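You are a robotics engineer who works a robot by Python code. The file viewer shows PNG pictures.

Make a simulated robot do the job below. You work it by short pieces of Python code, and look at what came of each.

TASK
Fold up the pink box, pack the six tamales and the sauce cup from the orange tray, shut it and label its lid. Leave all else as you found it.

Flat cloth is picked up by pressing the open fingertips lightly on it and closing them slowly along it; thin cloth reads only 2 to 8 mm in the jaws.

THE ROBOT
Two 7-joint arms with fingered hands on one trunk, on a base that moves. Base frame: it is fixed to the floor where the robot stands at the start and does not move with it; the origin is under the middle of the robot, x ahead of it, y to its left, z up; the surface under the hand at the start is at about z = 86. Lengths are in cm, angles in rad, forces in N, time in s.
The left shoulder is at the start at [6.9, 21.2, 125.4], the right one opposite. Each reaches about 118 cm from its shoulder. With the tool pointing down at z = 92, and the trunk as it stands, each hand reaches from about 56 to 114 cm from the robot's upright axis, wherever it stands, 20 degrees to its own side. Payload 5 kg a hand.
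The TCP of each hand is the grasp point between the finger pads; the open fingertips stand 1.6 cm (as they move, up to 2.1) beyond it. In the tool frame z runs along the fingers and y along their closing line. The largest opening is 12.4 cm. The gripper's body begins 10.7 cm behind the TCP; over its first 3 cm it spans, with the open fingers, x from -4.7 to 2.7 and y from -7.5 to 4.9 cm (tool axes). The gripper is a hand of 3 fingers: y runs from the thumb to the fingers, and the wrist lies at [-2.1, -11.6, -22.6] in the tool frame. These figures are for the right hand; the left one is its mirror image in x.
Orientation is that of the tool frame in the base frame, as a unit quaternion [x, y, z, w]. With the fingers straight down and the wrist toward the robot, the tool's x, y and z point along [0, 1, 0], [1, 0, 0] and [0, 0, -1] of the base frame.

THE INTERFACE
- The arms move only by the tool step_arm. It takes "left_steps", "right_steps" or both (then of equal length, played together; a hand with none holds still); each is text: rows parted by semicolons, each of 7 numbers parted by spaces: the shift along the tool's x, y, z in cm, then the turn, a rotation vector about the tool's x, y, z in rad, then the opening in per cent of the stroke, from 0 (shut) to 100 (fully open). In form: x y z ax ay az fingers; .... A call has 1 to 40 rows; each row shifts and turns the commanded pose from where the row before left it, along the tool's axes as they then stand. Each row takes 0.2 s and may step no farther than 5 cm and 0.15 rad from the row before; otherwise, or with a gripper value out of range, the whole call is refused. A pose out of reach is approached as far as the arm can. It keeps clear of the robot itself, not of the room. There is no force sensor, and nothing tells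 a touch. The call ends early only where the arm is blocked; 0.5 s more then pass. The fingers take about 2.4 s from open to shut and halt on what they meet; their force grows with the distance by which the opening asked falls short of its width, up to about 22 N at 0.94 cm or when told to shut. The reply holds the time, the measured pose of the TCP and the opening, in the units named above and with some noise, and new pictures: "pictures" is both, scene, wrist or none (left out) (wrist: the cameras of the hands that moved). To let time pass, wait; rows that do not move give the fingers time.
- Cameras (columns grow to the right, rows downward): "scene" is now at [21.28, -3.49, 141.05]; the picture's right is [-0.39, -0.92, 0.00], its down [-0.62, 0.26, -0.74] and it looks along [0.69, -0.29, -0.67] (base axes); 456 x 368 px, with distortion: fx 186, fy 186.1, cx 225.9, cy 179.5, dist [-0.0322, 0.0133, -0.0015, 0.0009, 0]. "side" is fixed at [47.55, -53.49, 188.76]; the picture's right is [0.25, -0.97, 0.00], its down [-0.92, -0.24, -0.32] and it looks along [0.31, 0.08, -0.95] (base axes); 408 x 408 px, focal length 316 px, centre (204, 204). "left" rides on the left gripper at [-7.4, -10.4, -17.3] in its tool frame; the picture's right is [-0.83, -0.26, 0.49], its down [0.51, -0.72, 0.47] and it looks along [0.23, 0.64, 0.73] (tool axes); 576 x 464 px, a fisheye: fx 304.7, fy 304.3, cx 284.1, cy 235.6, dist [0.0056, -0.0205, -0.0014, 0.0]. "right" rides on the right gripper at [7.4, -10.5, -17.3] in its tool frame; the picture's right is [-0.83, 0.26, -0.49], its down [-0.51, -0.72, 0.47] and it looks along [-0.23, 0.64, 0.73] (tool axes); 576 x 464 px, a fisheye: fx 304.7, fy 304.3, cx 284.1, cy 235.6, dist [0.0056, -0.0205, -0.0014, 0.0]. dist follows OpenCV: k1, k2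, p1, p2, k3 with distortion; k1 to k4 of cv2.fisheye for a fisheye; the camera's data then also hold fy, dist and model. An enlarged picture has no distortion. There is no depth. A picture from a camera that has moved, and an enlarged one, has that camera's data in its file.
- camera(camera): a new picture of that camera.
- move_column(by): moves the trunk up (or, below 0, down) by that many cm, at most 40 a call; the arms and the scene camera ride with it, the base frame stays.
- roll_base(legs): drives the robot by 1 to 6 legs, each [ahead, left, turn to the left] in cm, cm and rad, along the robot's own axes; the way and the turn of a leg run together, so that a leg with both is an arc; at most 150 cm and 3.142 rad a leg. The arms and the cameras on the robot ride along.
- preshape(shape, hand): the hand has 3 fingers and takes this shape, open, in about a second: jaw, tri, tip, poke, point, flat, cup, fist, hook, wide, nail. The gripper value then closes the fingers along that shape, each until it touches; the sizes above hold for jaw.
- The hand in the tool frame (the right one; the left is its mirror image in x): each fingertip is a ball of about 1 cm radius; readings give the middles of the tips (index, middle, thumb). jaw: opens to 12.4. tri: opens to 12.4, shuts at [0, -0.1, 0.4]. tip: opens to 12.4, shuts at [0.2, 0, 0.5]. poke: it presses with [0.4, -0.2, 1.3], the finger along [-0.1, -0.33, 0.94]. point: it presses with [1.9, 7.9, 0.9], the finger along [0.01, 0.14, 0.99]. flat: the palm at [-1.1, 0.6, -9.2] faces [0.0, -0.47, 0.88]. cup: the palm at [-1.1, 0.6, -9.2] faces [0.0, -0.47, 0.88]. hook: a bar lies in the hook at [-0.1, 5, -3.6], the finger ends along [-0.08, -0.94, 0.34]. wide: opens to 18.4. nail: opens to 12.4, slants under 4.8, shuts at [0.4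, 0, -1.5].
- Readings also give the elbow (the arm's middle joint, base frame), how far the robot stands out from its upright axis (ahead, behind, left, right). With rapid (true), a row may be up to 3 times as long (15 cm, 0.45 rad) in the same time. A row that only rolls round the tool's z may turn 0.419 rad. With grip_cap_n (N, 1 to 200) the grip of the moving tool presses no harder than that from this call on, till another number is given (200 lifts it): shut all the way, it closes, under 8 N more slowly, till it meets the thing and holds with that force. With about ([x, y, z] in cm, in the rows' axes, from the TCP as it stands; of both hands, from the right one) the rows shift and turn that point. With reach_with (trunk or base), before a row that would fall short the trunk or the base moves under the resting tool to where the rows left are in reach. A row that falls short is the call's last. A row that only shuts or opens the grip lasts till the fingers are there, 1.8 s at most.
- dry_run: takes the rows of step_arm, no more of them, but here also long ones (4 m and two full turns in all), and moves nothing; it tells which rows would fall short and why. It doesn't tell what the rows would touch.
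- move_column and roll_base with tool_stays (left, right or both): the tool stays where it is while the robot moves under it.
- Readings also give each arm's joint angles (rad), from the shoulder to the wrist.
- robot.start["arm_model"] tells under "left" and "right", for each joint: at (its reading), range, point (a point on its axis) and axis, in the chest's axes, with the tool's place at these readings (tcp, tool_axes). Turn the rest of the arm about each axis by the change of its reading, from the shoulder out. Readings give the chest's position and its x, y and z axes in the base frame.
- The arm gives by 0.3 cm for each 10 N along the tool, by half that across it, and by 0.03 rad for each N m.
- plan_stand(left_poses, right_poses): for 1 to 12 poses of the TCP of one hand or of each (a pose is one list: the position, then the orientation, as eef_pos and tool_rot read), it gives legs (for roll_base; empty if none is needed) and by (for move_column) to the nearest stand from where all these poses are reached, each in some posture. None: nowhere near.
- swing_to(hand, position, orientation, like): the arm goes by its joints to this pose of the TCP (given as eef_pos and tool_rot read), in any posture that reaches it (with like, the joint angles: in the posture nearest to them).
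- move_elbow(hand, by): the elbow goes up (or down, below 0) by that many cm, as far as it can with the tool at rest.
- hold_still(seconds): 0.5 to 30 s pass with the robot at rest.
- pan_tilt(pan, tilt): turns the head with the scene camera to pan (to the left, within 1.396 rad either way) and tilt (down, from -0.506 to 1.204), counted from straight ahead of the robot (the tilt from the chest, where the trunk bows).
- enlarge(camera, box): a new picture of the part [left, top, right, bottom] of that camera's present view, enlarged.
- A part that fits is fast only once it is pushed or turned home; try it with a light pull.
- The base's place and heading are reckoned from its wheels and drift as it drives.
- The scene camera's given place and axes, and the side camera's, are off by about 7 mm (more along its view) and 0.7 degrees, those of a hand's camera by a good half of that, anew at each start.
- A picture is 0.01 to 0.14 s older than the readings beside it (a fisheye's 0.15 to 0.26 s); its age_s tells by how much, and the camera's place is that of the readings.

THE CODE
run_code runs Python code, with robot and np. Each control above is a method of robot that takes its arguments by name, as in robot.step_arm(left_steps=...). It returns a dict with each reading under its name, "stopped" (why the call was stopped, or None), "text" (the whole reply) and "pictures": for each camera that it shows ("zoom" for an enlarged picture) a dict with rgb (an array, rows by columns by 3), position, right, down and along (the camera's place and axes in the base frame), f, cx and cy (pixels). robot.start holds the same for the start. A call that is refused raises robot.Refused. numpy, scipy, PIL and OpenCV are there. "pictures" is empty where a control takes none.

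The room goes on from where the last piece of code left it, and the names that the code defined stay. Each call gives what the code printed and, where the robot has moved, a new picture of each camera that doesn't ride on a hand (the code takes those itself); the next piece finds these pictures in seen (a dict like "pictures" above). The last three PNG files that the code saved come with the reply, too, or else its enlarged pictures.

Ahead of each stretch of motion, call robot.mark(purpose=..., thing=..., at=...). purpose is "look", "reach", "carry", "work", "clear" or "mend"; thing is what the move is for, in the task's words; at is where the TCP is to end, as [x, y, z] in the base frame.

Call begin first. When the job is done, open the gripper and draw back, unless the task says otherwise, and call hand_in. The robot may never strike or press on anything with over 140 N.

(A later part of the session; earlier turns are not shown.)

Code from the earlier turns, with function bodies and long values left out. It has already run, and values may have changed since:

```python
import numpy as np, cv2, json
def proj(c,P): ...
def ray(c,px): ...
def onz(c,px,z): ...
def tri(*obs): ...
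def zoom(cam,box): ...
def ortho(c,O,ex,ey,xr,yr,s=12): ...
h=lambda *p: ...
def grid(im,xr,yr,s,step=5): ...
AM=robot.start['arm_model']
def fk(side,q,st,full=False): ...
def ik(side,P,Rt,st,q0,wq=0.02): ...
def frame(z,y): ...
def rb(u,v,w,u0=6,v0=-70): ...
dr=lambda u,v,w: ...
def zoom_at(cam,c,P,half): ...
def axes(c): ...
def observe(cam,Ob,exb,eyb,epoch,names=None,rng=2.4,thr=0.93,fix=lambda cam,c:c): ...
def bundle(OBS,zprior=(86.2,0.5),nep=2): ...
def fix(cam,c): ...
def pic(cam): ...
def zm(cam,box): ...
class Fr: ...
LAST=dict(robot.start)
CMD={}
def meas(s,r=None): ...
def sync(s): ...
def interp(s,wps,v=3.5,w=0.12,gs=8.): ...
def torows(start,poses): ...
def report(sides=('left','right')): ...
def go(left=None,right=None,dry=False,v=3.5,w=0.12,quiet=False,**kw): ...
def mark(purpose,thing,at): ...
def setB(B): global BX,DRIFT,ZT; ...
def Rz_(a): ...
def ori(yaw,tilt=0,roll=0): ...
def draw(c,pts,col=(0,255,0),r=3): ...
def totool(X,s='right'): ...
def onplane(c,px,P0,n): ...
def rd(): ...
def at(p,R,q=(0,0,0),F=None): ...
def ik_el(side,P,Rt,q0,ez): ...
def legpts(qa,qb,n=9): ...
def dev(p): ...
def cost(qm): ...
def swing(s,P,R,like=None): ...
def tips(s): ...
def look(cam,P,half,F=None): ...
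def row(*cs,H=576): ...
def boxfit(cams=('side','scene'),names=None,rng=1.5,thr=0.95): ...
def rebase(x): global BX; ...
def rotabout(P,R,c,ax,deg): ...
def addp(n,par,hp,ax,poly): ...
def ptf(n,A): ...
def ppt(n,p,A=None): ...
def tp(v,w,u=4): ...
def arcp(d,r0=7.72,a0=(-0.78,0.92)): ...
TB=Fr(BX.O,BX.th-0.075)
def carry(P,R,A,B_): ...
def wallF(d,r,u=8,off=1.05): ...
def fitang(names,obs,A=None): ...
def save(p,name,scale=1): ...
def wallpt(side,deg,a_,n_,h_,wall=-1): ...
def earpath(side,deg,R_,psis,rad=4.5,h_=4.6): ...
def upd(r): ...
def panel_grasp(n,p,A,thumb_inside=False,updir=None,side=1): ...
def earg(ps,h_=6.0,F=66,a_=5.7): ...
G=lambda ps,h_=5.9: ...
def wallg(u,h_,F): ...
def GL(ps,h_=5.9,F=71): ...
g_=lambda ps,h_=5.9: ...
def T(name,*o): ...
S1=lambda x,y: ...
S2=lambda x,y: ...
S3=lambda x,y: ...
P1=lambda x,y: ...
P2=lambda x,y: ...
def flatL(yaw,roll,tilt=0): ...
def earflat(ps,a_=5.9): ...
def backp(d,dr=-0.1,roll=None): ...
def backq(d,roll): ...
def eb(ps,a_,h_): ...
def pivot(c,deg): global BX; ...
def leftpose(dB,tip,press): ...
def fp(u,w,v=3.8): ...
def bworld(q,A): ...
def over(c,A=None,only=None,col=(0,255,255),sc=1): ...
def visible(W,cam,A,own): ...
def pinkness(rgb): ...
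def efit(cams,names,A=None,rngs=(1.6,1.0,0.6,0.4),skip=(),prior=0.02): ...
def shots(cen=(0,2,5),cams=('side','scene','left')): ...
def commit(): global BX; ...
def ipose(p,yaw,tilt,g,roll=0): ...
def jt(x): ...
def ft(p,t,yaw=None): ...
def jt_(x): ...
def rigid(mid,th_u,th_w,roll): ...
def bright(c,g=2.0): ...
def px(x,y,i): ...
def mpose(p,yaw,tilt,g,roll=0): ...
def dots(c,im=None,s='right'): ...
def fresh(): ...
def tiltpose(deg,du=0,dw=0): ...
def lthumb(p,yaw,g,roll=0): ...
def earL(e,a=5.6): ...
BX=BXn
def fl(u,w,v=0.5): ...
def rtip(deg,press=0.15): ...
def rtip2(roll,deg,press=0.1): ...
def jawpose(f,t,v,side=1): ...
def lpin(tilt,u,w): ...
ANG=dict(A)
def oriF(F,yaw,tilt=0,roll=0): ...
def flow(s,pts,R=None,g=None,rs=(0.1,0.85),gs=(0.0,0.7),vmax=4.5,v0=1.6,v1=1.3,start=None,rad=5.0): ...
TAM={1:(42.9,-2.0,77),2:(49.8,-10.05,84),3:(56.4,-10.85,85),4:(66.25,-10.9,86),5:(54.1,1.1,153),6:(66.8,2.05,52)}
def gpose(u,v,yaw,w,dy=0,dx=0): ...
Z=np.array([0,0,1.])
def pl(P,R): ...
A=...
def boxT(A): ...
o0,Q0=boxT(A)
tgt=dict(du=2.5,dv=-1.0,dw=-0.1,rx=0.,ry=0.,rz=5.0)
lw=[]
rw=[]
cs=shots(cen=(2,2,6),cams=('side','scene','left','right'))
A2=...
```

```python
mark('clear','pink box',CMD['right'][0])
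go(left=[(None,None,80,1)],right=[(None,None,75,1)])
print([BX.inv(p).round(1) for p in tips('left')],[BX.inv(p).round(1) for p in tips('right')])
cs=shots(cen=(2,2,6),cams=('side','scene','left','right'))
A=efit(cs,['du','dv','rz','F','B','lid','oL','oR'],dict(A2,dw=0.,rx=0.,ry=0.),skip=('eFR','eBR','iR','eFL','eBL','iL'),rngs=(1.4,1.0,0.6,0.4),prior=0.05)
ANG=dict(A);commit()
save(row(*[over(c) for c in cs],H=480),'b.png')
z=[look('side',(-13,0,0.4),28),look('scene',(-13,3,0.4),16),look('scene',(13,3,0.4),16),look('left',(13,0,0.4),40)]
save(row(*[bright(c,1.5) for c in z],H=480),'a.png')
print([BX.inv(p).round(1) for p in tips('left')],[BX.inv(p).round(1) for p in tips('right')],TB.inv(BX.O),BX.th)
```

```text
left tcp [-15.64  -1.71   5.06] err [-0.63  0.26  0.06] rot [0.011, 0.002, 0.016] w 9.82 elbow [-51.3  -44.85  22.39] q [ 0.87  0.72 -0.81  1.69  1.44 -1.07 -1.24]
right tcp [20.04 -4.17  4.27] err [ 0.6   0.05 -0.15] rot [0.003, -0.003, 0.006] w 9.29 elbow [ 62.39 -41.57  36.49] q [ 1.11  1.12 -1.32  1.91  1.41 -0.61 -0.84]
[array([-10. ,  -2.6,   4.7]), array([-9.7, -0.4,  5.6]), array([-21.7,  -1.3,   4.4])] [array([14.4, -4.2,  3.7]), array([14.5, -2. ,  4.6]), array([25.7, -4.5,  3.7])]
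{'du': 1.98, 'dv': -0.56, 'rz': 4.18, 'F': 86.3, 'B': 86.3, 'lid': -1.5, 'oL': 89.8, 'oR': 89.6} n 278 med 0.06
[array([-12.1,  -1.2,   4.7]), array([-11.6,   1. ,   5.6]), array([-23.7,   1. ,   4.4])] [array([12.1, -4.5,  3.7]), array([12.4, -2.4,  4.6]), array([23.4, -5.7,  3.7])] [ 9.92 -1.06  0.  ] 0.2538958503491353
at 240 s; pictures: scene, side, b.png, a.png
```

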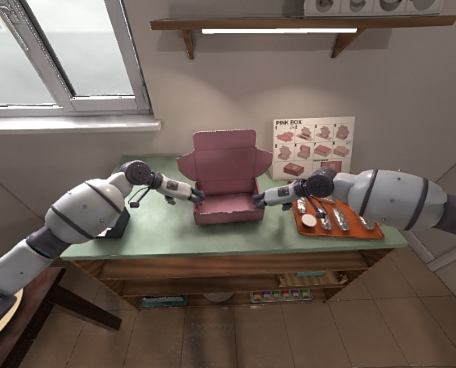

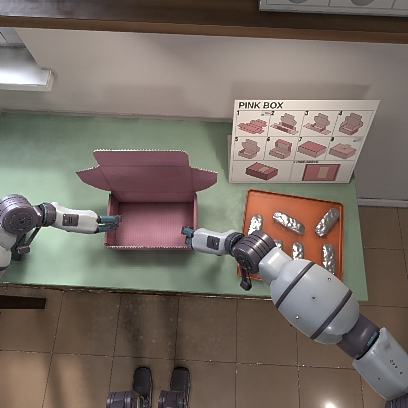

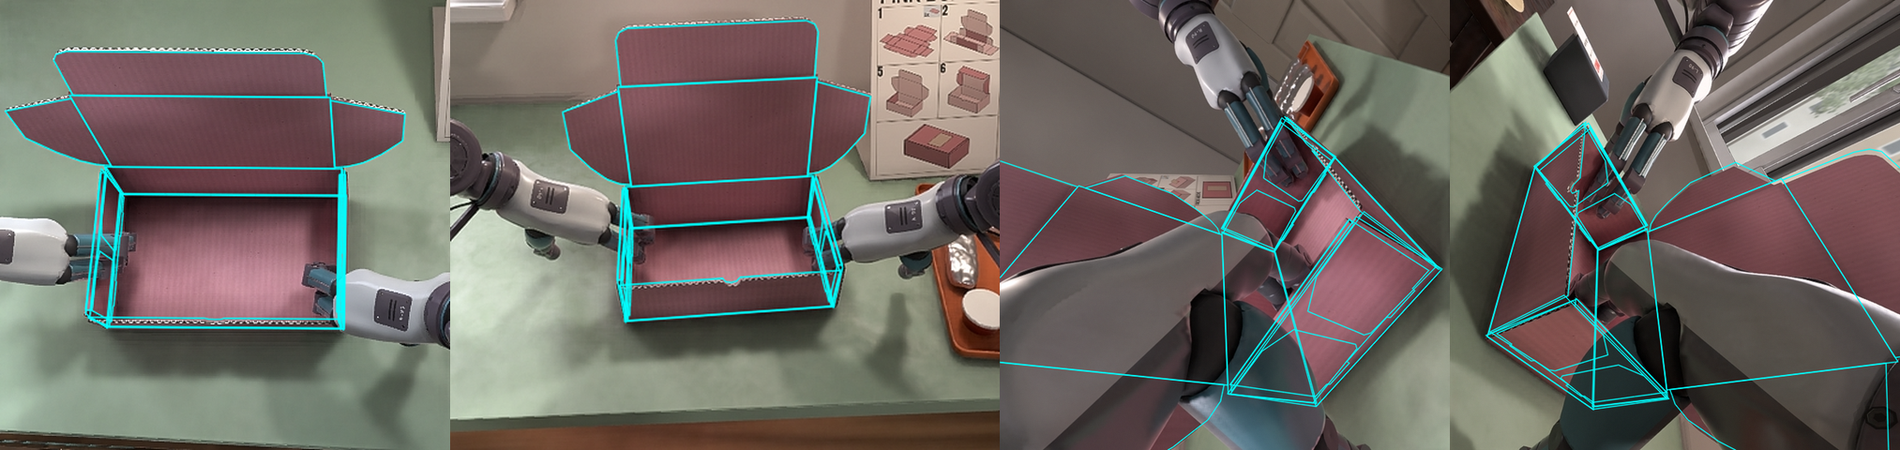

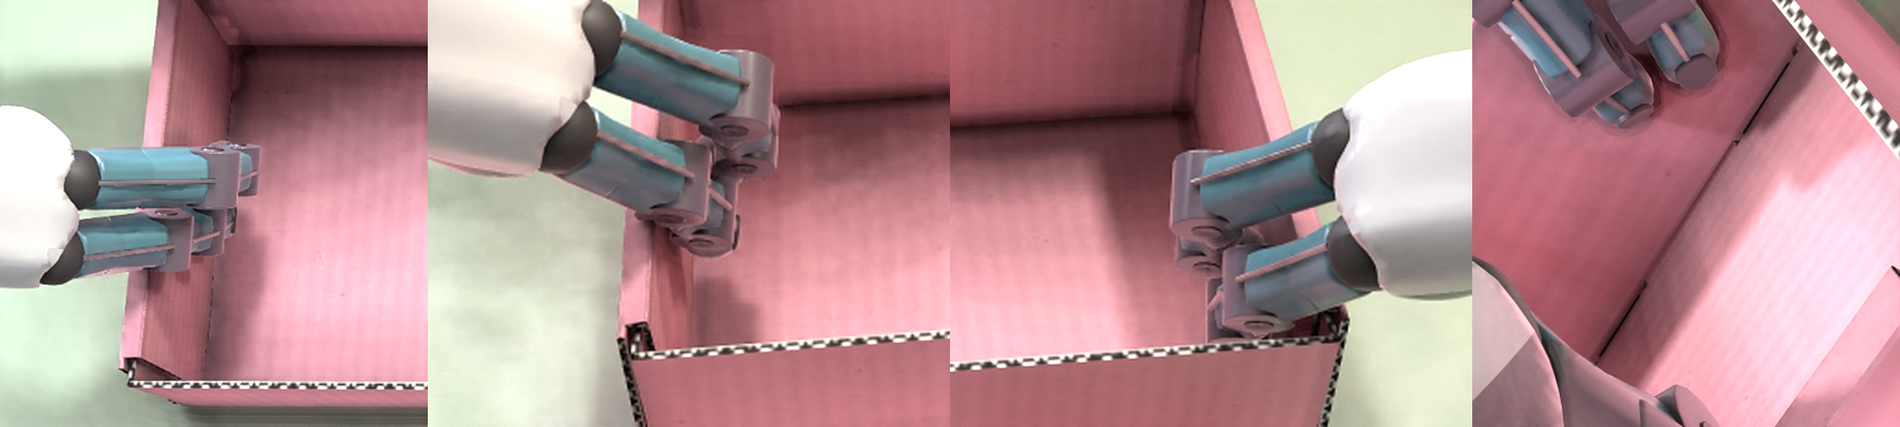

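```python
sync('left');sync('right');CMD['left'][2]=80.;CMD['right'][2]=75.
Pr,Rr_,_=CMD['right'];Pl,Rl_,_=CMD['left']
ri=Pr+BX.d(-2.3,0.6,0.3);li=Pl+BX.d(2.3,0,0.3)
mark('clear','pink box',ri+8*Z)
go(left=[(li,None,80,2),(li+3*Z,None,80,1),(li+7.5*Z,None,80,2)],right=[(ri,None,75,2),(ri+3*Z,None,75,1),(ri+8.5*Z,None,75,2)])
cs=shots(cen=(0,2,6),cams=('side','scene'))
A=efit(cs,['du','dv','rz','F','B','lid','oL','oR'],dict(ANG),skip=('eFR','eBR','iR','eFL','eBL','iL'),rngs=(1.0,0.6,0.4),prior=0.05)
z=[look('left',(13,0,0.4),45),look('right',(-13,0,0.4),45)]
save(row(*[over(c,A) for c in cs],*[bright(c,1.5) for c in z],H=480),'a.png')
print([BX.inv(p).round(1) for p in tips('left')],[BX.inv(p).round(1) for p in tips('right')])
```

```text
left tcp [-15.97   0.13  12.75] err [-0.61 -0.01 -0.11] rot [-0.006, -0.011, -0.012] w 9.81 elbow [-56.76 -38.22  24.86] q [ 0.95  0.72 -0.8   1.77  1.47 -1.15 -1.13]
right tcp [15.99 -4.33 13.13] err [ 0.54 -0.01  0.06] rot [-0.004, -0.004, -0.019] w 9.24 elbow [ 57.72 -44.08  39.01] q [ 1.23  1.13 -1.27  2.    1.4  -0.74 -0.71]
{'du': 0.66, 'dv': 0.11, 'rz': 0.66, 'F': 85.7, 'B': 86.0, 'lid': -1.1, 'oL': 89.6, 'oR': 89.4} n 174 med 0.03
[array([-10.2,  -1.4,  12.4]), array([-9.9,  0.9, 13.3]), array([-22. ,   1.1,  12. ])] [array([10.3, -3.8, 12.5]), array([10.8, -1.6, 13.4]), array([21.6, -5.2, 12.6])]
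at 242 s; pictures: scene, side, a.png
```

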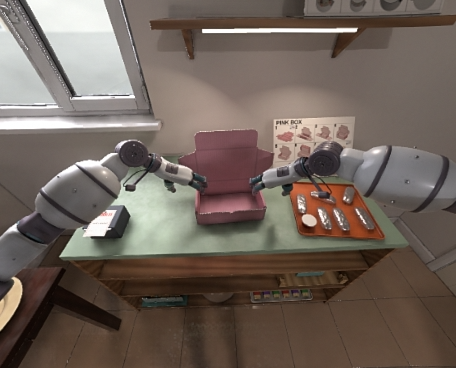

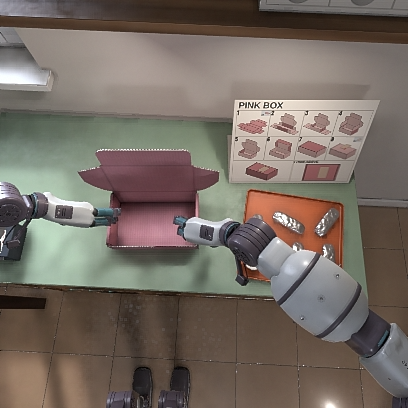

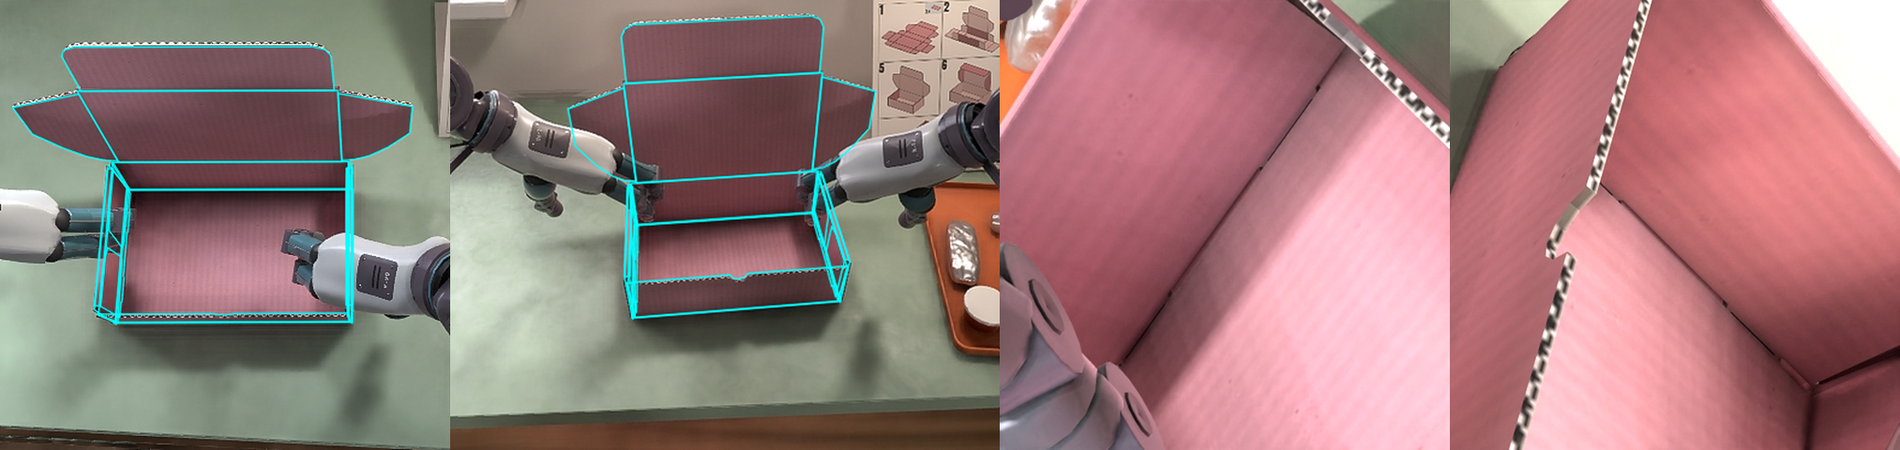

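```python
ANG=dict(A);commit();sync('left');sync('right');CMD['left'][2]=80.;CMD['right'][2]=75.
def gpose(u,v,yaw,w,dy=0,dx=0,roll=0,tilt=0):
    R=oriF(TB,yaw,tilt,roll);return at((u,v,w),R,(-0.2-dx,-dy,0.4),TB),R
for k,y in ((4,86),(6,52),(5,-27),(5,153)):
    for roll in (0,-10,-18):
        P,R=gpose(TAM[k][0],TAM[k][1],y,2.4,roll=roll)
        print(k,y,roll,end=' ');import io,contextlib
        with contextlib.redirect_stdout(io.StringIO()): r=go(right=[(P+10*Z,R,42),(P,R,42)],dry=True)
        print(r['text'].split('\n')[0][:260])
```

```text
4 86 0 every row is in reach
4 86 -10 every row is in reach
4 86 -18 every row is in reach
6 52 0 every row is in reach
6 52 -10 every row is in reach
6 52 -18 every row is in reach
5 -27 0 every row is in reach
5 -27 -10 every row is in reach
5 -27 -18 every row is in reach
5 153 0 every row is in reach
5 153 -10 every row is in reach
5 153 -18 every row is in reach
at 242 s; pictures: scene, side
```

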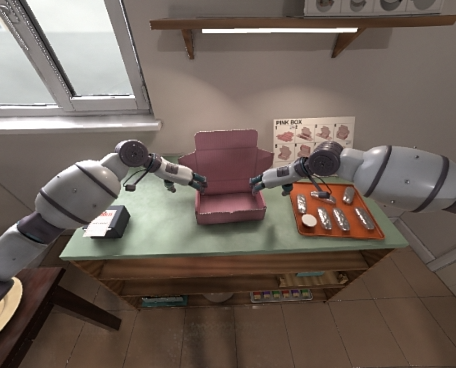

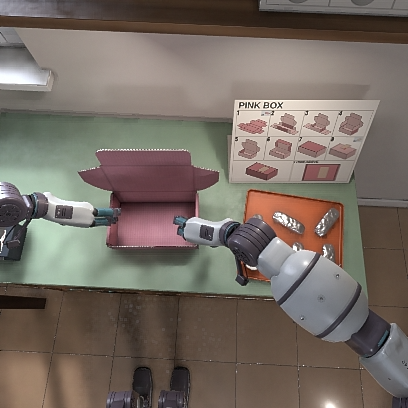

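```python
q0=np.array(LAST['right_joint angles'])
for k,y in ((1,77),(4,86),(6,52),(5,-27),(5,153)):
    P,R=gpose(TAM[k][0],TAM[k][1],y,2.4);q,e=ik('right',P,R,LAST,q0);print(k,y,q.round(2),round(e,2))
print(np.round(AM['right']['range'],2).tolist())
Pg,Rg=gpose(*TAM[1],2.5,dy=-0.4)
rw=flow('right',[Pg+11*Z,Pg+5*Z],Rg,42,gs=(0.0,0.6))
Rst=ori(-90,30);Pst=BX.p(-17.6,0,3.4)
lw=flow('left',[Pst+10*Z+BX.d(-5,0,0),Pst+BX.d(-2.5,0,2),Pst+BX.d(-0.8,0,0)],Rst,24,rs=(0.2,0.8),gs=(0,0.35),vmax=2.2)
print(len(rw),len(lw))
mark('reach','tamal',Pg)
go(left=lw,right=rw)
c=look('right',(42.9,-2,2),120,TB)
save(row(dots(c),look('scene',(-15,0,5),30),look('side',(-15,0,5),34)),'a.png')
```

```text
1 77 [ 0.86  1.02 -0.8   1.49  1.74 -1.16 -1.13] 0.0
4 86 [ 0.66  1.22 -0.61  1.25  1.96 -1.4  -1.69] 0.0
6 52 [ 0.78  1.03 -0.49  1.07  1.7  -1.21 -1.19] 0.0
5 -27 [ 0.89  1.18 -1.    1.74  0.6  -1.09  1.24] 0.0
5 153 [ 1.46  0.79 -1.6   0.84  1.92 -1.8  -2.59] 0.01
[[-1.15, 2.97], [-0.4, 2.57], [-2.57, 2.57], [0.03, 2.51], [-2.86, 2.86], [-2.01, 2.01], [-3.0, 3.0]]
8 9
left tcp [-18.26  -0.01   3.33] err [ 0.14 -0.01 -0.07] rot [0.001, -0.001, 0.003] w 2.9 elbow [-53.68 -40.08  18.51] q [ 0.8   0.61 -0.67  1.35  1.95 -1.23 -1.41]
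right tcp [32.37 -2.75  7.85] err [-0.2   0.2  -0.05] rot [0.004, 0.001, 0.0] w 5.21 elbow [ 56.56 -45.79  39.05] q [ 1.2   1.15 -1.23  1.54  1.94 -1.04 -1.14]
at 244 s; pictures: scene, side, a.png
```

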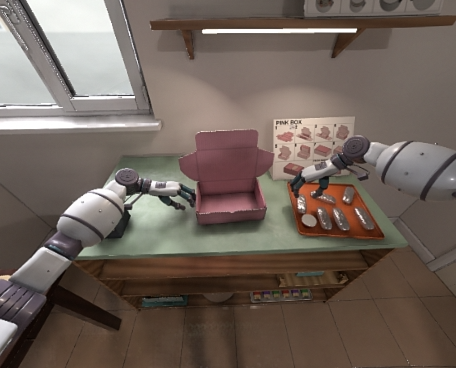

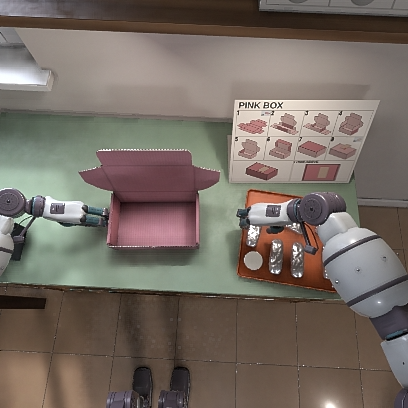

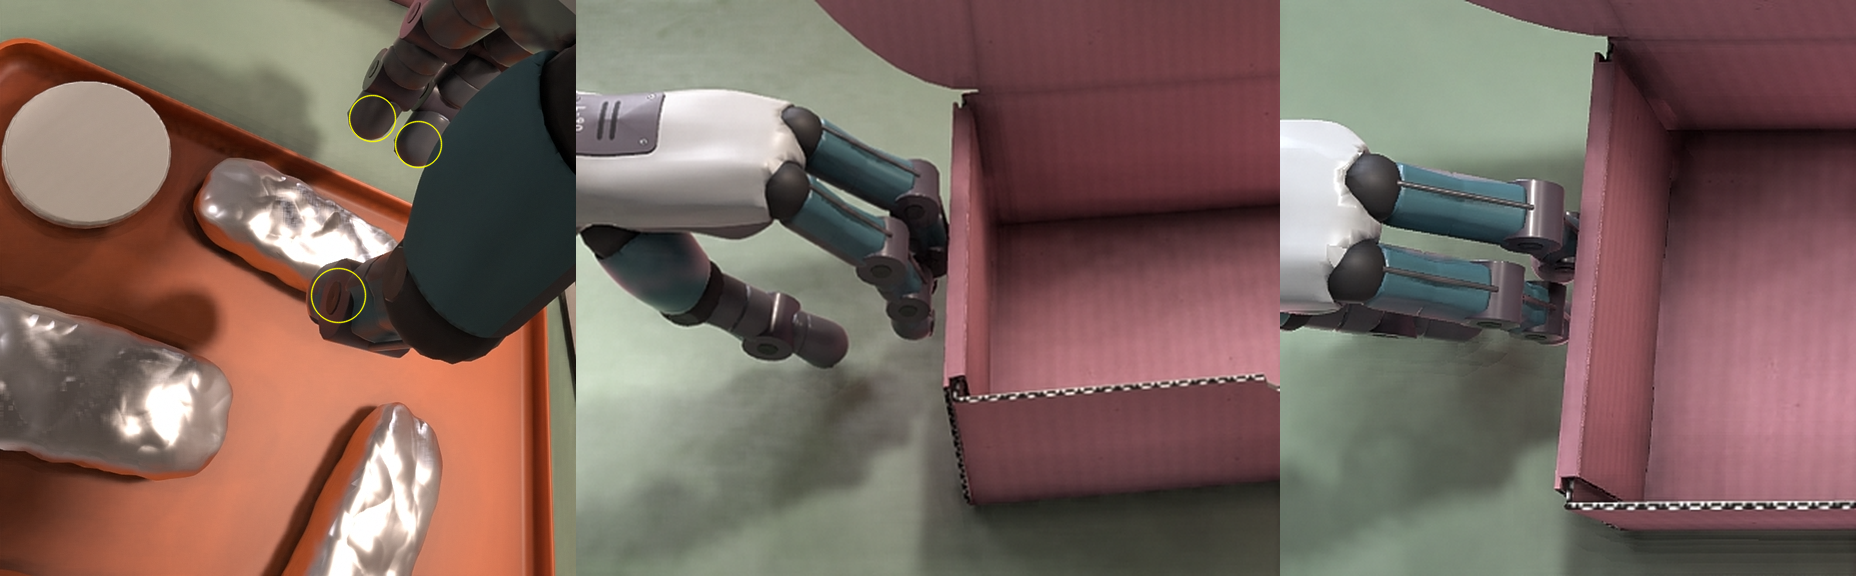

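```python
def tamlines(c,im,items,F=TB,w=2.0):
    for (u,v,yaw,*rest) in items:
        ww=rest[0] if rest else w
        a=np.radians(yaw);ey=np.array([-np.sin(a),np.cos(a),0]);ex=np.array([-ey[1],ey[0],0])
        t=np.linspace(0,2*np.pi,60);sg=lambda x,p:np.sign(x)*abs(x)**p
        for dz,k in ((0,1),(1.6,0.55)):
            q=np.array([u,v,ww+dz])+np.outer(5.6*sg(np.cos(t),0.4)*(0.5+0.5*k),ex)+np.outer(2.05*k*sg(np.sin(t),0.5),ey)
            cv2.polylines(im,[np.round(proj(c,q@F.R.T+F.O)*8).astype(np.int32)],True,(0,255,255),1,cv2.LINE_AA,3)
    return im
def circ(c,im,cen,r,F=TB):
    t=np.linspace(0,2*np.pi,60);q=np.array(cen)+r*np.c_[np.cos(t),np.sin(t),0*t]
    cv2.polylines(im,[np.round(proj(c,q@F.R.T+F.O)*8).astype(np.int32)],True,(0,255,0),1,cv2.LINE_AA,3);return im
c=look('right',(47,-5,2),200,TB);s_=look('side',(50,-6,2),50,TB)
save(row(*[circ(k,tamlines(k,k['rgb'].copy(),TAM.values()),(42.3,-11.95,3.4),2.85) for k in (c,s_)],H=800),'a.png')
```

```text
at 244 s; pictures: a.png
```

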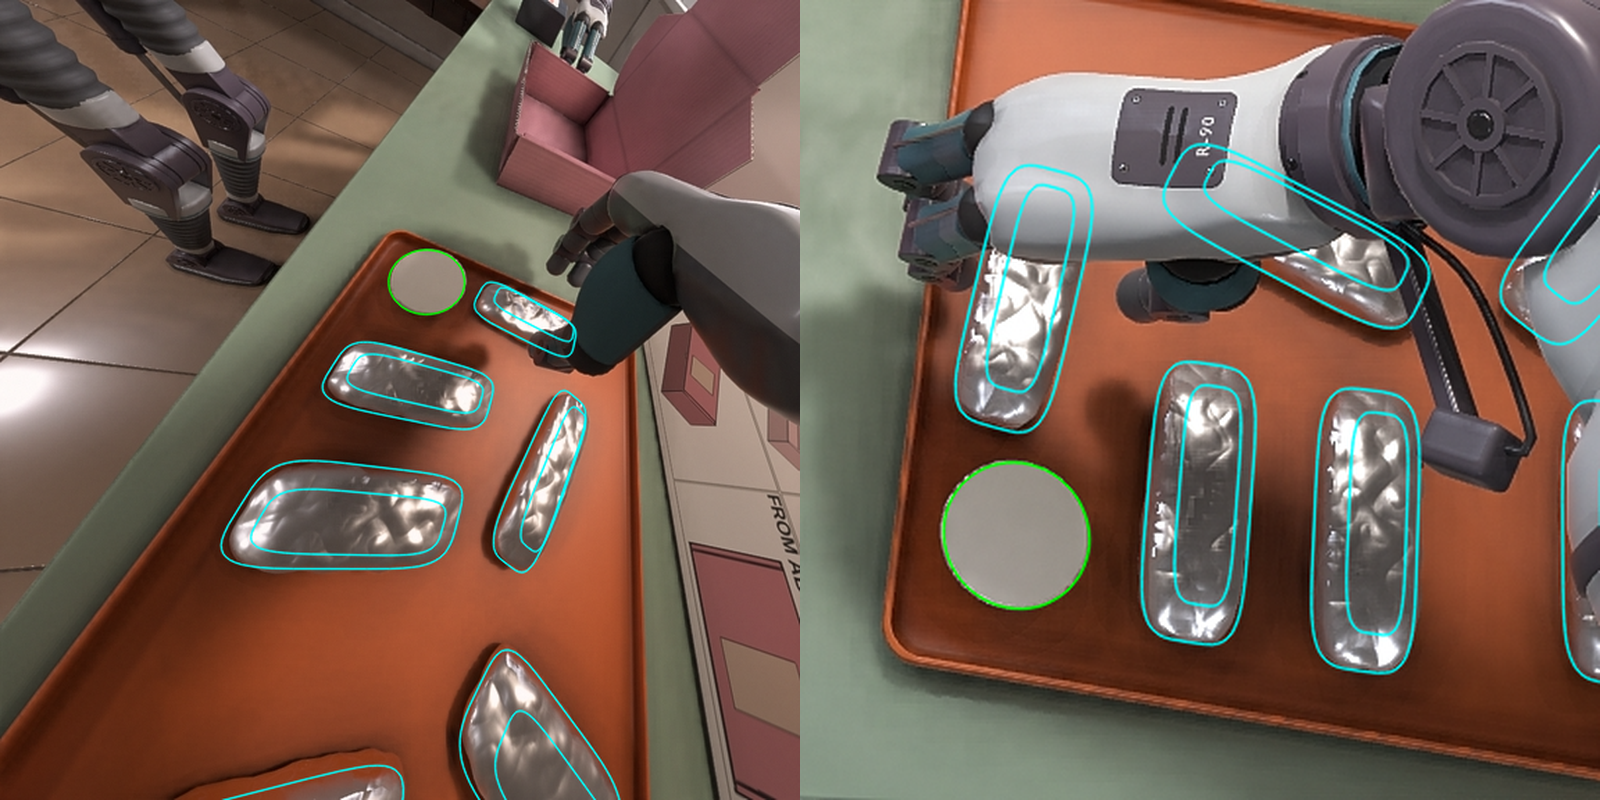

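```python
sync('right');CMD['right'][2]=42.
Pg,Rg=gpose(*TAM[1],2.35,dy=-0.4)
mark('reach','tamal',Pg)
go(right=[(Pg+2.2*Z,Rg,42,1),(Pg+0.6*Z,Rg,42,1),(Pg,Rg,42,1)],left=[(Pst+BX.d(-0.2,0,0),Rst,24,3)],quiet=True)
go(right=[(None,None,0,1)],grip_cap_n=8)
print(LAST['right_fingertips'])
def held(lo=3.0,hi=4.8):
    w=LAST['right_gripper_width'];assert lo<w<hi,('width',w)
held()
def bpose(u,w,v=0.7,yaw=90,tilt=0):
    R=ori(yaw,tilt);return at((u,v,w),R,(-0.2,0,0.4)),R
Pp,Rp=bpose(-5.8,2.5)
H=10.8
rw=flow('right',[Pg+(H+1)*Z,Pp+(H+1)*Z,Pp+4*Z],Rp,0,v0=1.0,v1=2.0)
print([BX.inv(x[0]).round(1).tolist() for x in rw])
mark('carry','tamal',Pp)
go(right=rw)
c=look('right',(-5,0,4),130);s_=look('side',(-3,0,4),50);h_=look('scene',(-3,0,4),40)
save(row(dots(c),s_,h_),'a.png')
```

```text
right tcp [32.58 -3.16  2.77] err [ 0.02 -0.21  0.02] rot [-0.004, 0.001, 0.0] w 3.21 elbow [ 56.17 -45.27  37.29] q [ 1.15  1.12 -1.26  1.49  1.95 -0.99 -1.2 ]
[[0.9, 2.48, 0.5], [-1.56, 2.64, 0.49], [0.0, -2.91, 0.47]]
[[32.6, -2.9, 4.2], [32.6, -2.9, 6.7], [32.6, -2.9, 10.0], [31.1, -2.8, 13.7], [26.9, -2.4, 14.6], [22.6, -2.1, 14.6], [18.3, -1.7, 14.6], [14.0, -1.3, 14.6], [9.7, -0.9, 14.6], [5.4, -0.5, 14.7], [1.1, -0.1, 14.7], [-3.2, 0.3, 14.5], [-5.8, 0.5, 12.2], [-5.8, 0.5, 9.2], [-5.8, 0.5, 6.9]]
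right tcp [-5.66  0.36  6.7 ] err [ 0.14 -0.14 -0.2 ] rot [-0.006, -0.001, 0.001] w 3.2 elbow [ 38.   -27.6   33.39] q [ 1.32  0.59 -1.36  1.52  1.67 -1.03 -0.81]
at 250 s; pictures: scene, side, a.png
```

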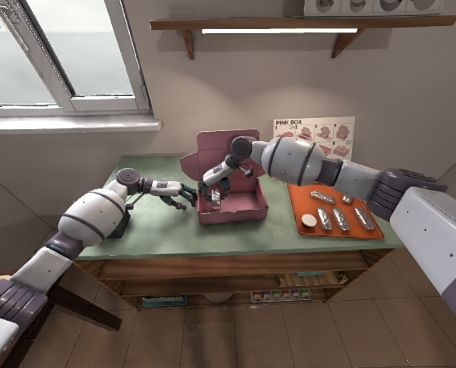

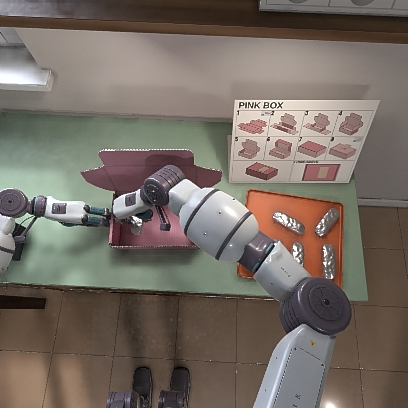

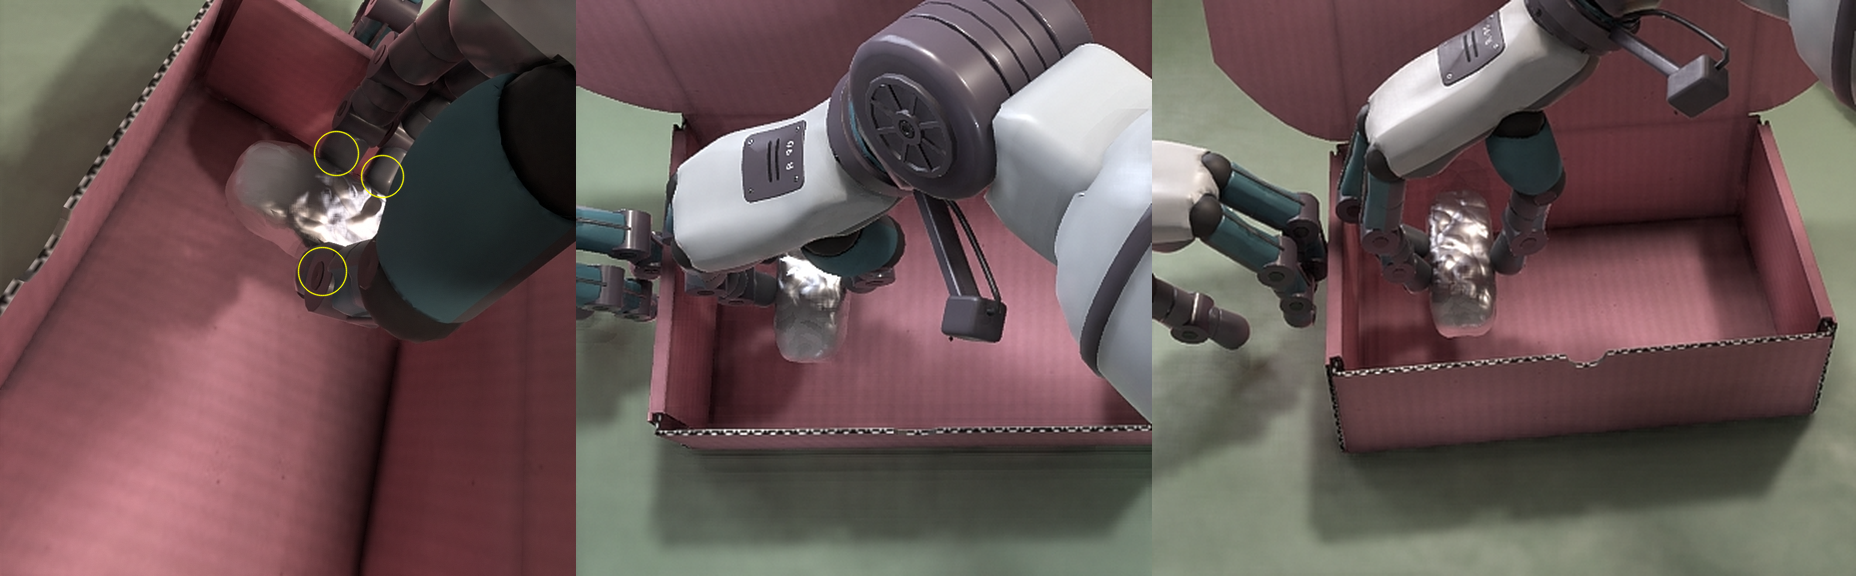

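```python
Pp,Rp=bpose(-5.8,2.35)
go(right=[(Pp+1.6*Z,Rp,0,1),(Pp+0.4*Z,Rp,0,1),(Pp,Rp,0,1)],quiet=True)
mark('clear','tamal',Pp+10*Z)
go(right=[(None,None,38,1)])
Pg,Rg=gpose(*TAM[3],2.15,dy=-0.3)
rw=flow('right',[Pp+10.5*Z+BX.d(0.6,0,0),Pg+10.5*Z,Pg+4*Z],Rg,40,v0=1.3,v1=2.0,gs=(0.3,0.6))
mark('reach','tamal',Pg)
go(right=rw)
c=look('right',(53,-10,2),170,TB);s_=look('side',(0,0,4),50);h_=look('scene',(0,0,4),40)
save(row(dots(c,tamlines(c,c['rgb'].copy(),[TAM[2],TAM[3]],w=1.8)),tamlines(s_,over(s_,only=['base','F','oL','oR']),[(-5.8,0.7,90)],BX,1.8),h_),'a.png')
```

```text
right tcp [-5.38  0.29  2.43] err [ 0.42 -0.21 -0.32] rot [-0.006, 0.003, -0.005] w 4.66 elbow [ 37.83 -27.99  31.41] q [ 1.28  0.58 -1.38  1.47  1.67 -0.98 -0.86]
right tcp [ 45.75 -12.4    6.36] err [ 0.19 -0.02 -0.19] rot [-0.004, -0.001, 0.001] w 4.77 elbow [ 60.34 -53.37  42.9 ] q [ 1.11  1.35 -1.24  1.51  2.13 -1.16 -1.53]
at 257 s; pictures: scene, side, a.png
```

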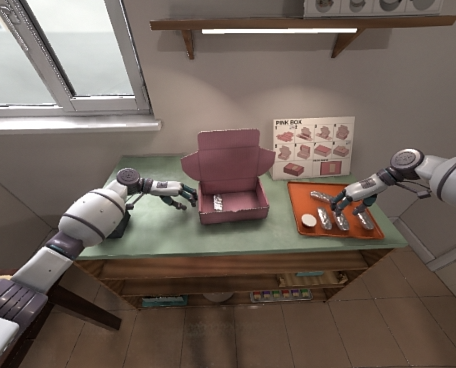

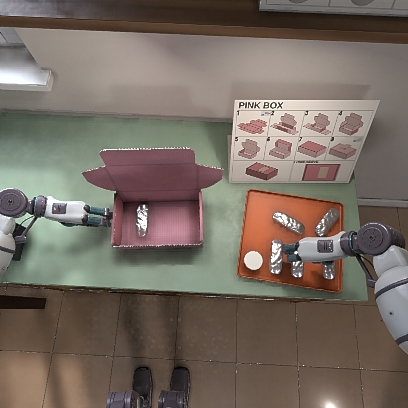

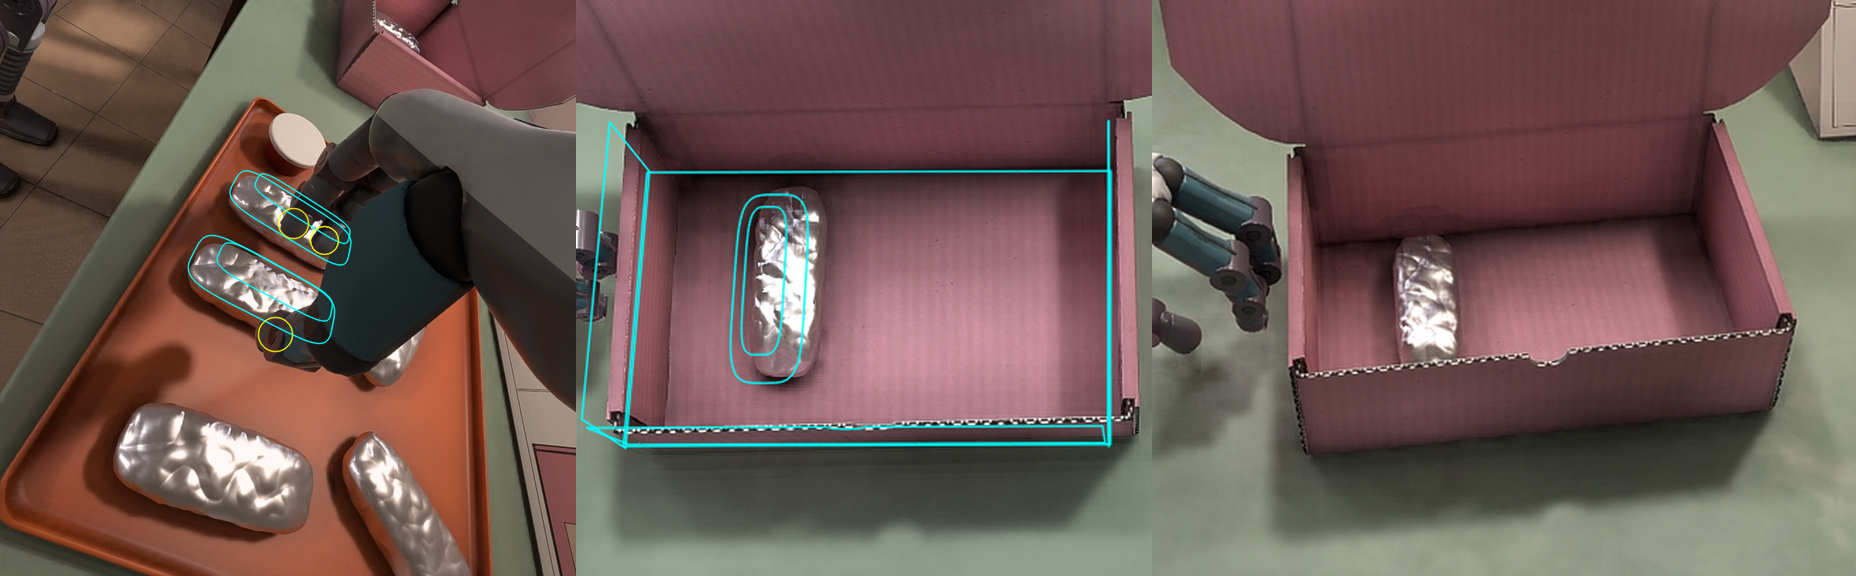

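```python
def refit(cams=('side','scene'),init=None,names=('du','dv','rz','F','B','lid'),rngs=(2,1.4,1.0,0.6,0.4),cen=(0,2,8),keep=True):
    global ANG
    cs=shots(cen=cen,cams=cams)
    A=efit(cs,list(names),dict(ANG,**(init or {})),skip=('eFR','eBR','iR','eFL','eBL','iL'),rngs=rngs,prior=0.05)
    if keep: ANG=dict(A);commit()
    return cs
cs=refit(init=dict(du=1.6))
def top(F=None,w=1.8,xr=(-15,15),yr=(-10,10),cen=(0,0,3),s=28):
    F=F or BX;c=look('side',cen,52,F);return grid(ortho(c,F.p(0,0,w),F.R[:,0],F.R[:,1],xr,yr,s),xr,yr,s)
save(top(),'a.png')
sync('right');CMD['right'][2]=40.
mark('reach','tamal',Pg)
Pst=BX.p(-17.75,0,3.4);Rst=ori(-90,30)
go(right=[(Pg+1.8*Z,Rg,40,1),(Pg+0.5*Z,Rg,40,1),(Pg,Rg,40,1)],left=[(Pst,Rst,24,3)],quiet=True)
go(right=[(None,None,0,1)]);held()
Pp,Rp=bpose(1.4,2.3,v=1.0)
rw=flow('right',[Pg+11.5*Z,Pp+11.5*Z,Pp+0.15*Z],Rp,0,v0=1.0,v1=0.8)
mark('carry','tamal',Pp)
go(right=rw)
c=look('right',(-2,0,3),130);s_=look('side',(-3,0,4),50);h_=look('scene',(-3,0,4),40)
save(row(dots(c),over(s_,only=['base','F','oL','oR']),h_),'b.png')
```

```text
{'du': 1.3, 'dv': 0.34, 'rz': 1.23, 'F': 83.0, 'B': 86.2, 'lid': -1.2} n 178 med 0.04
right tcp [ 43.89 -13.94   2.65] err [-0.09 -0.27  0.1 ] rot [-0.005, -0.003, 0.003] w 3.44 elbow [ 57.76 -54.55  41.48] q [ 1.06  1.32 -1.24  1.48  2.13 -1.11 -1.57]
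right tcp [1.24 0.73 2.98] err [-0.16 -0.07  0.13] rot [0.001, -0.004, 0.002] w 3.33 elbow [ 39.84 -31.84  32.42] q [ 1.26  0.68 -1.33  1.47  1.73 -1.05 -1.  ]
at 263 s; pictures: scene, side, a.png, b.png
```

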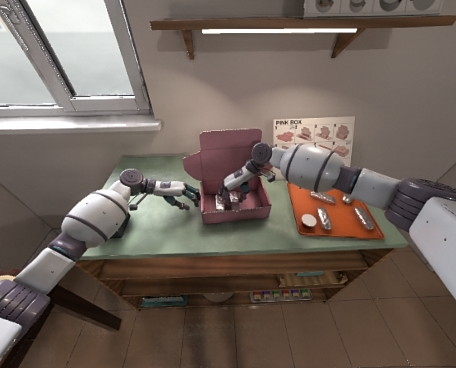

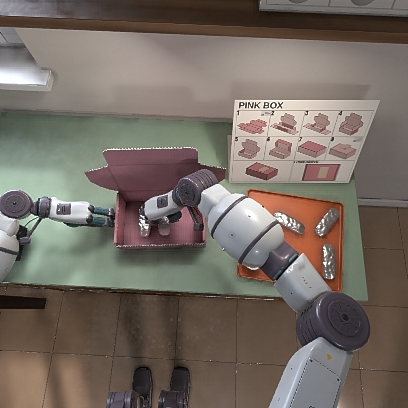

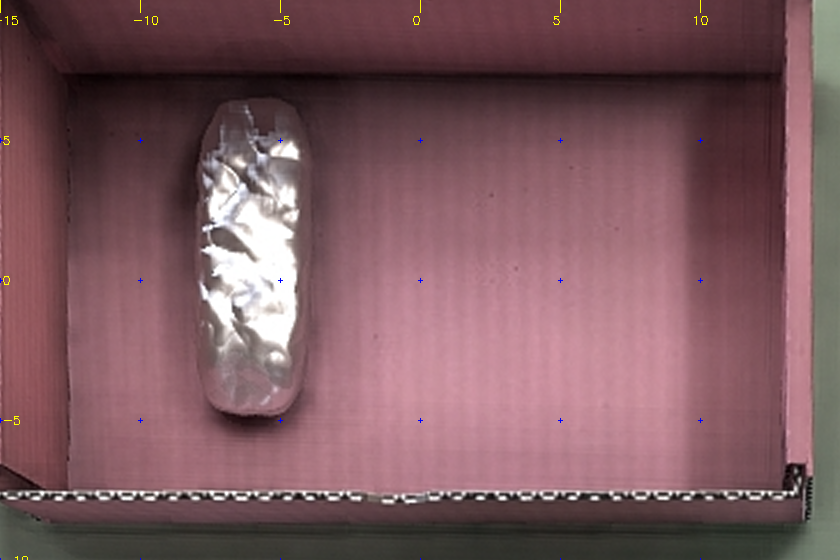

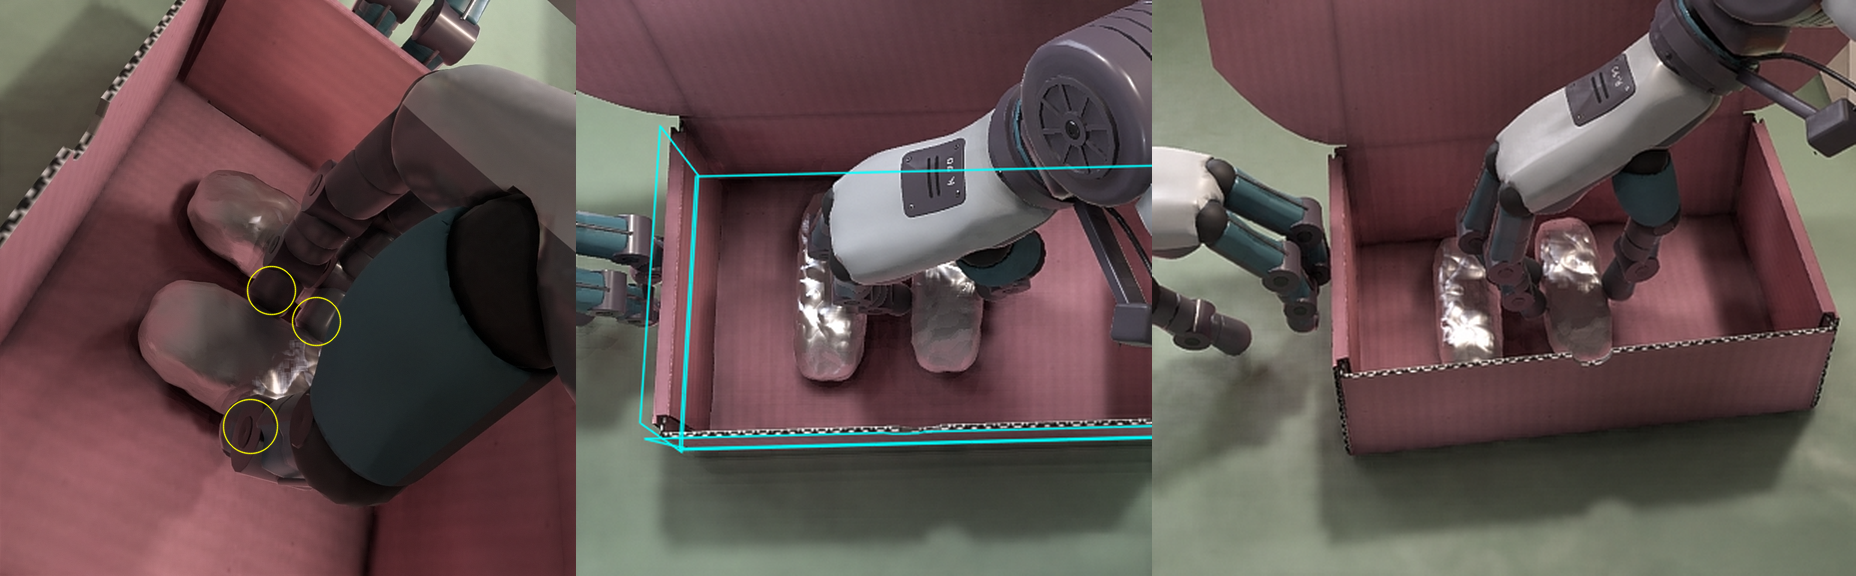

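```python
cs=refit(init=dict(du=0.9,F=85))
print(BX.inv(meas('left')[0]),BX.inv(meas('right')[0]))
Pp,Rp=bpose(-3.5,2.3,v=0.9);P1,_=bpose(-3.5,2.15,v=0.9)
mark('carry','tamal',P1)
go(right=[(Pp+BX.d(2.6,0,0.05),Rp,0,1),(Pp+BX.d(0.9,0,0.05),Rp,0,1),(Pp,Rp,0,1),(P1,Rp,0,1)])
mark('clear','tamal',Pp+10*Z)
go(right=[(None,None,37,1)])
Pg,Rg=gpose(*TAM[2],2.15,dy=-0.2,dx=-0.6)
rw=flow('right',[P1+10.5*Z,Pg+10.5*Z,Pg+4*Z],Rg,40,v0=1.3,v1=2.0,gs=(0.3,0.6))
mark('reach','tamal',Pg)
go(right=rw)
cs=refit()
c=look('right',(50,-10,2),170,TB)
save(row(dots(c,tamlines(c,c['rgb'].copy(),[TAM[2]],w=1.8)),top(),H=560),'a.png')
```

```text
{'du': 0.83, 'dv': 0.01, 'rz': 0.17, 'F': 86.5, 'B': 85.7, 'lid': -0.7} n 161 med 0.04
[-18.54  -0.11   3.27] [0.41 0.72 2.98]
right tcp [-3.52  0.64  2.89] err [-0.02 -0.06  0.34] rot [0.006, -0.001, -0.005] w 3.5 elbow [ 36.85 -30.49  31.91] q [ 1.27  0.63 -1.35  1.47  1.7  -1.02 -0.95]
right tcp [-3.51  0.72  2.74] err [-0.01  0.02  0.19] rot [0.005, 0.005, -0.005] w 4.73 elbow [ 36.74 -30.73  31.92] q [ 1.27  0.63 -1.35  1.46  1.7  -1.02 -0.95]
right tcp [ 36.48 -12.2    6.83] err [-0.11 -0.28  0.28] rot [-0.001, 0.004, -0.002] w 4.91 elbow [ 56.28 -53.96  41.97] q [ 1.13  1.31 -1.24  1.61  2.06 -1.08 -1.38]
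{'du': -0.04, 'dv': 0.02, 'rz': -0.03, 'F': 83.3, 'B': 86.0, 'lid': -1.0} n 179 med 0.04
at 269 s; pictures: scene, side, a.png
```

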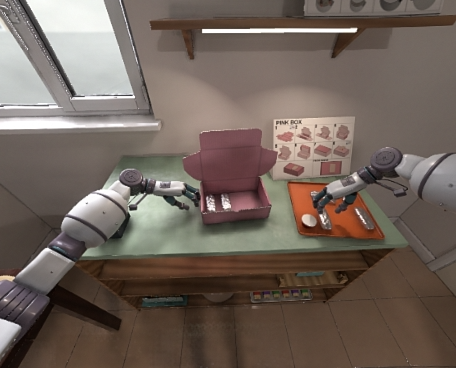

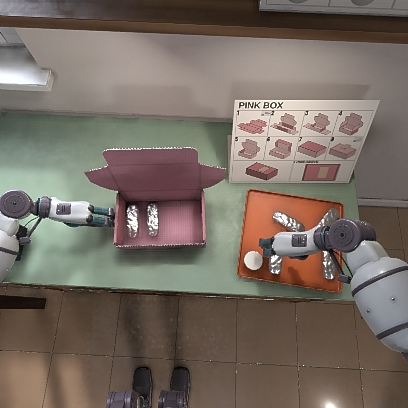

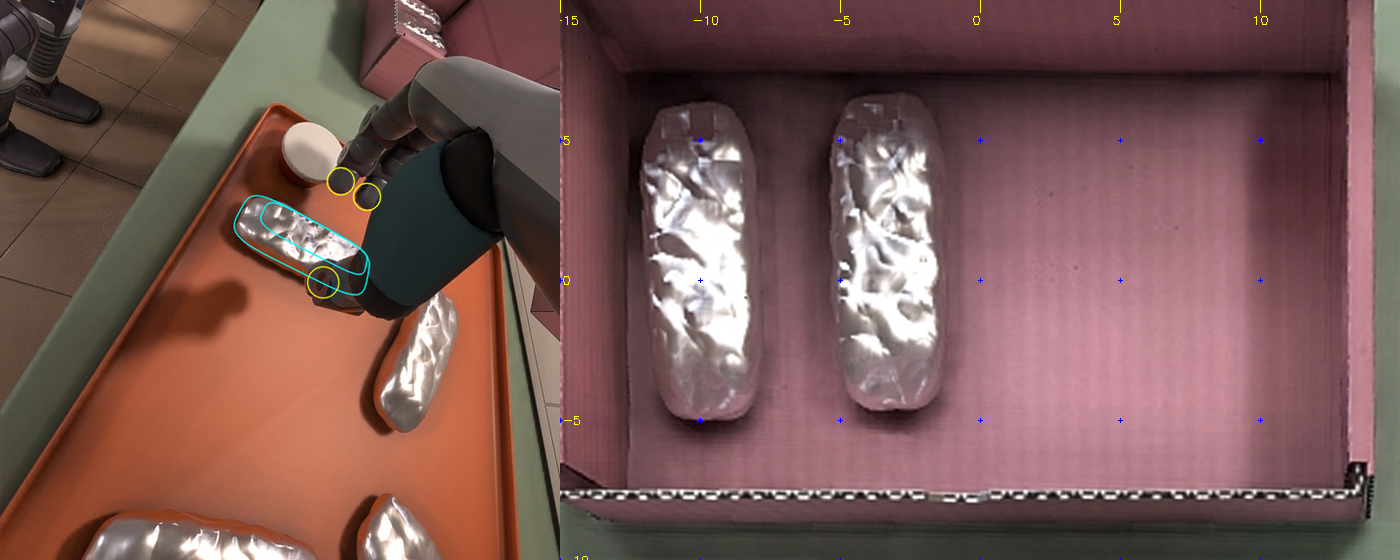

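```python
def pick(Pg,Rg,g=40):
    mark('reach','tamal',Pg)
    go(right=[(Pg+1.8*Z,Rg,g,1),(Pg+0.5*Z,Rg,g,1),(Pg,Rg,g,1)],quiet=True)
    go(right=[(None,None,0,1)]);held()
sync('right');CMD['right'][2]=40.
pick(Pg,Rg)
P0,Rp=bpose(4.2,2.45,v=0.3);P1,_=bpose(1.05,2.3,v=0.3)
rw=flow('right',[Pg+11.5*Z,P0+11.5*Z,P0],Rp,0,v0=1.0,v1=0.9)+[(P1+BX.d(1.7,0,0.1),Rp,0,1),(P1+BX.d(0.5,0,0.1),Rp,0,1),(P1,Rp,0,1)]
mark('carry','tamal',P1)
go(right=rw)
mark('clear','tamal',P1+10*Z)
go(right=[(None,None,37,1)])
Pg,Rg=gpose(*TAM[4],2.3,dy=0.4,dx=-0.2)
rw=flow('right',[P1+10.5*Z,Pg+10.5*Z,Pg+4*Z],Rg,40,v0=1.3,v1=2.0,gs=(0.3,0.6))
mark('reach','tamal',Pg)
go(right=rw)
cs=refit()
c=look('right',(66,-10,2),150,TB);s_=look('side',(66,-8,2),36,TB)
save(row(dots(c,tamlines(c,c['rgb'].copy(),[TAM[4]],w=1.8)),dots(s_,tamlines(s_,s_['rgb'].copy(),[TAM[4]],w=1.8)),top(),H=520),'a.png')
print([TB.inv(p).round(1) for p in tips('right')])
```

```text
right tcp [ 36.59 -11.76   2.48] err [-0.05  0.16 -0.07] rot [0.001, -0.006, -0.002] w 3.39 elbow [ 55.92 -52.71  39.77] q [ 1.08  1.26 -1.25  1.56  2.05 -1.04 -1.42]
right tcp [1.11 0.28 2.49] err [ 0.06  0.18 -0.21] rot [0.004, -0.001, -0.0] w 3.43 elbow [ 39.44 -32.46  31.83] q [ 1.25  0.69 -1.33  1.47  1.74 -1.04 -1.02]
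right tcp [1.18 0.22 2.53] err [ 0.13  0.12 -0.17] rot [0.004, -0.001, -0.0] w 4.54 elbow [ 39.44 -32.46  31.83] q [ 1.25  0.69 -1.33  1.47  1.74 -1.04 -1.02]
right tcp [ 52.43 -14.2    6.65] err [ 0.12  0.07 -0.05] rot [0.003, -0.005, 0.001] w 4.94 elbow [ 56.83 -55.51  42.75] q [ 1.09  1.34 -1.19  1.29  2.17 -1.3  -1.72]
{'du': 0.02, 'dv': 0.04, 'rz': 0.06, 'F': 83.0, 'B': 86.2, 'lid': -1.2} n 178 med 0.03
[array([ 62.5, -11.5,   6.2]), array([62.7, -9. ,  6.1]), array([ 69.6, -11. ,   6.3])]
at 281 s; pictures: scene, side, a.png
```

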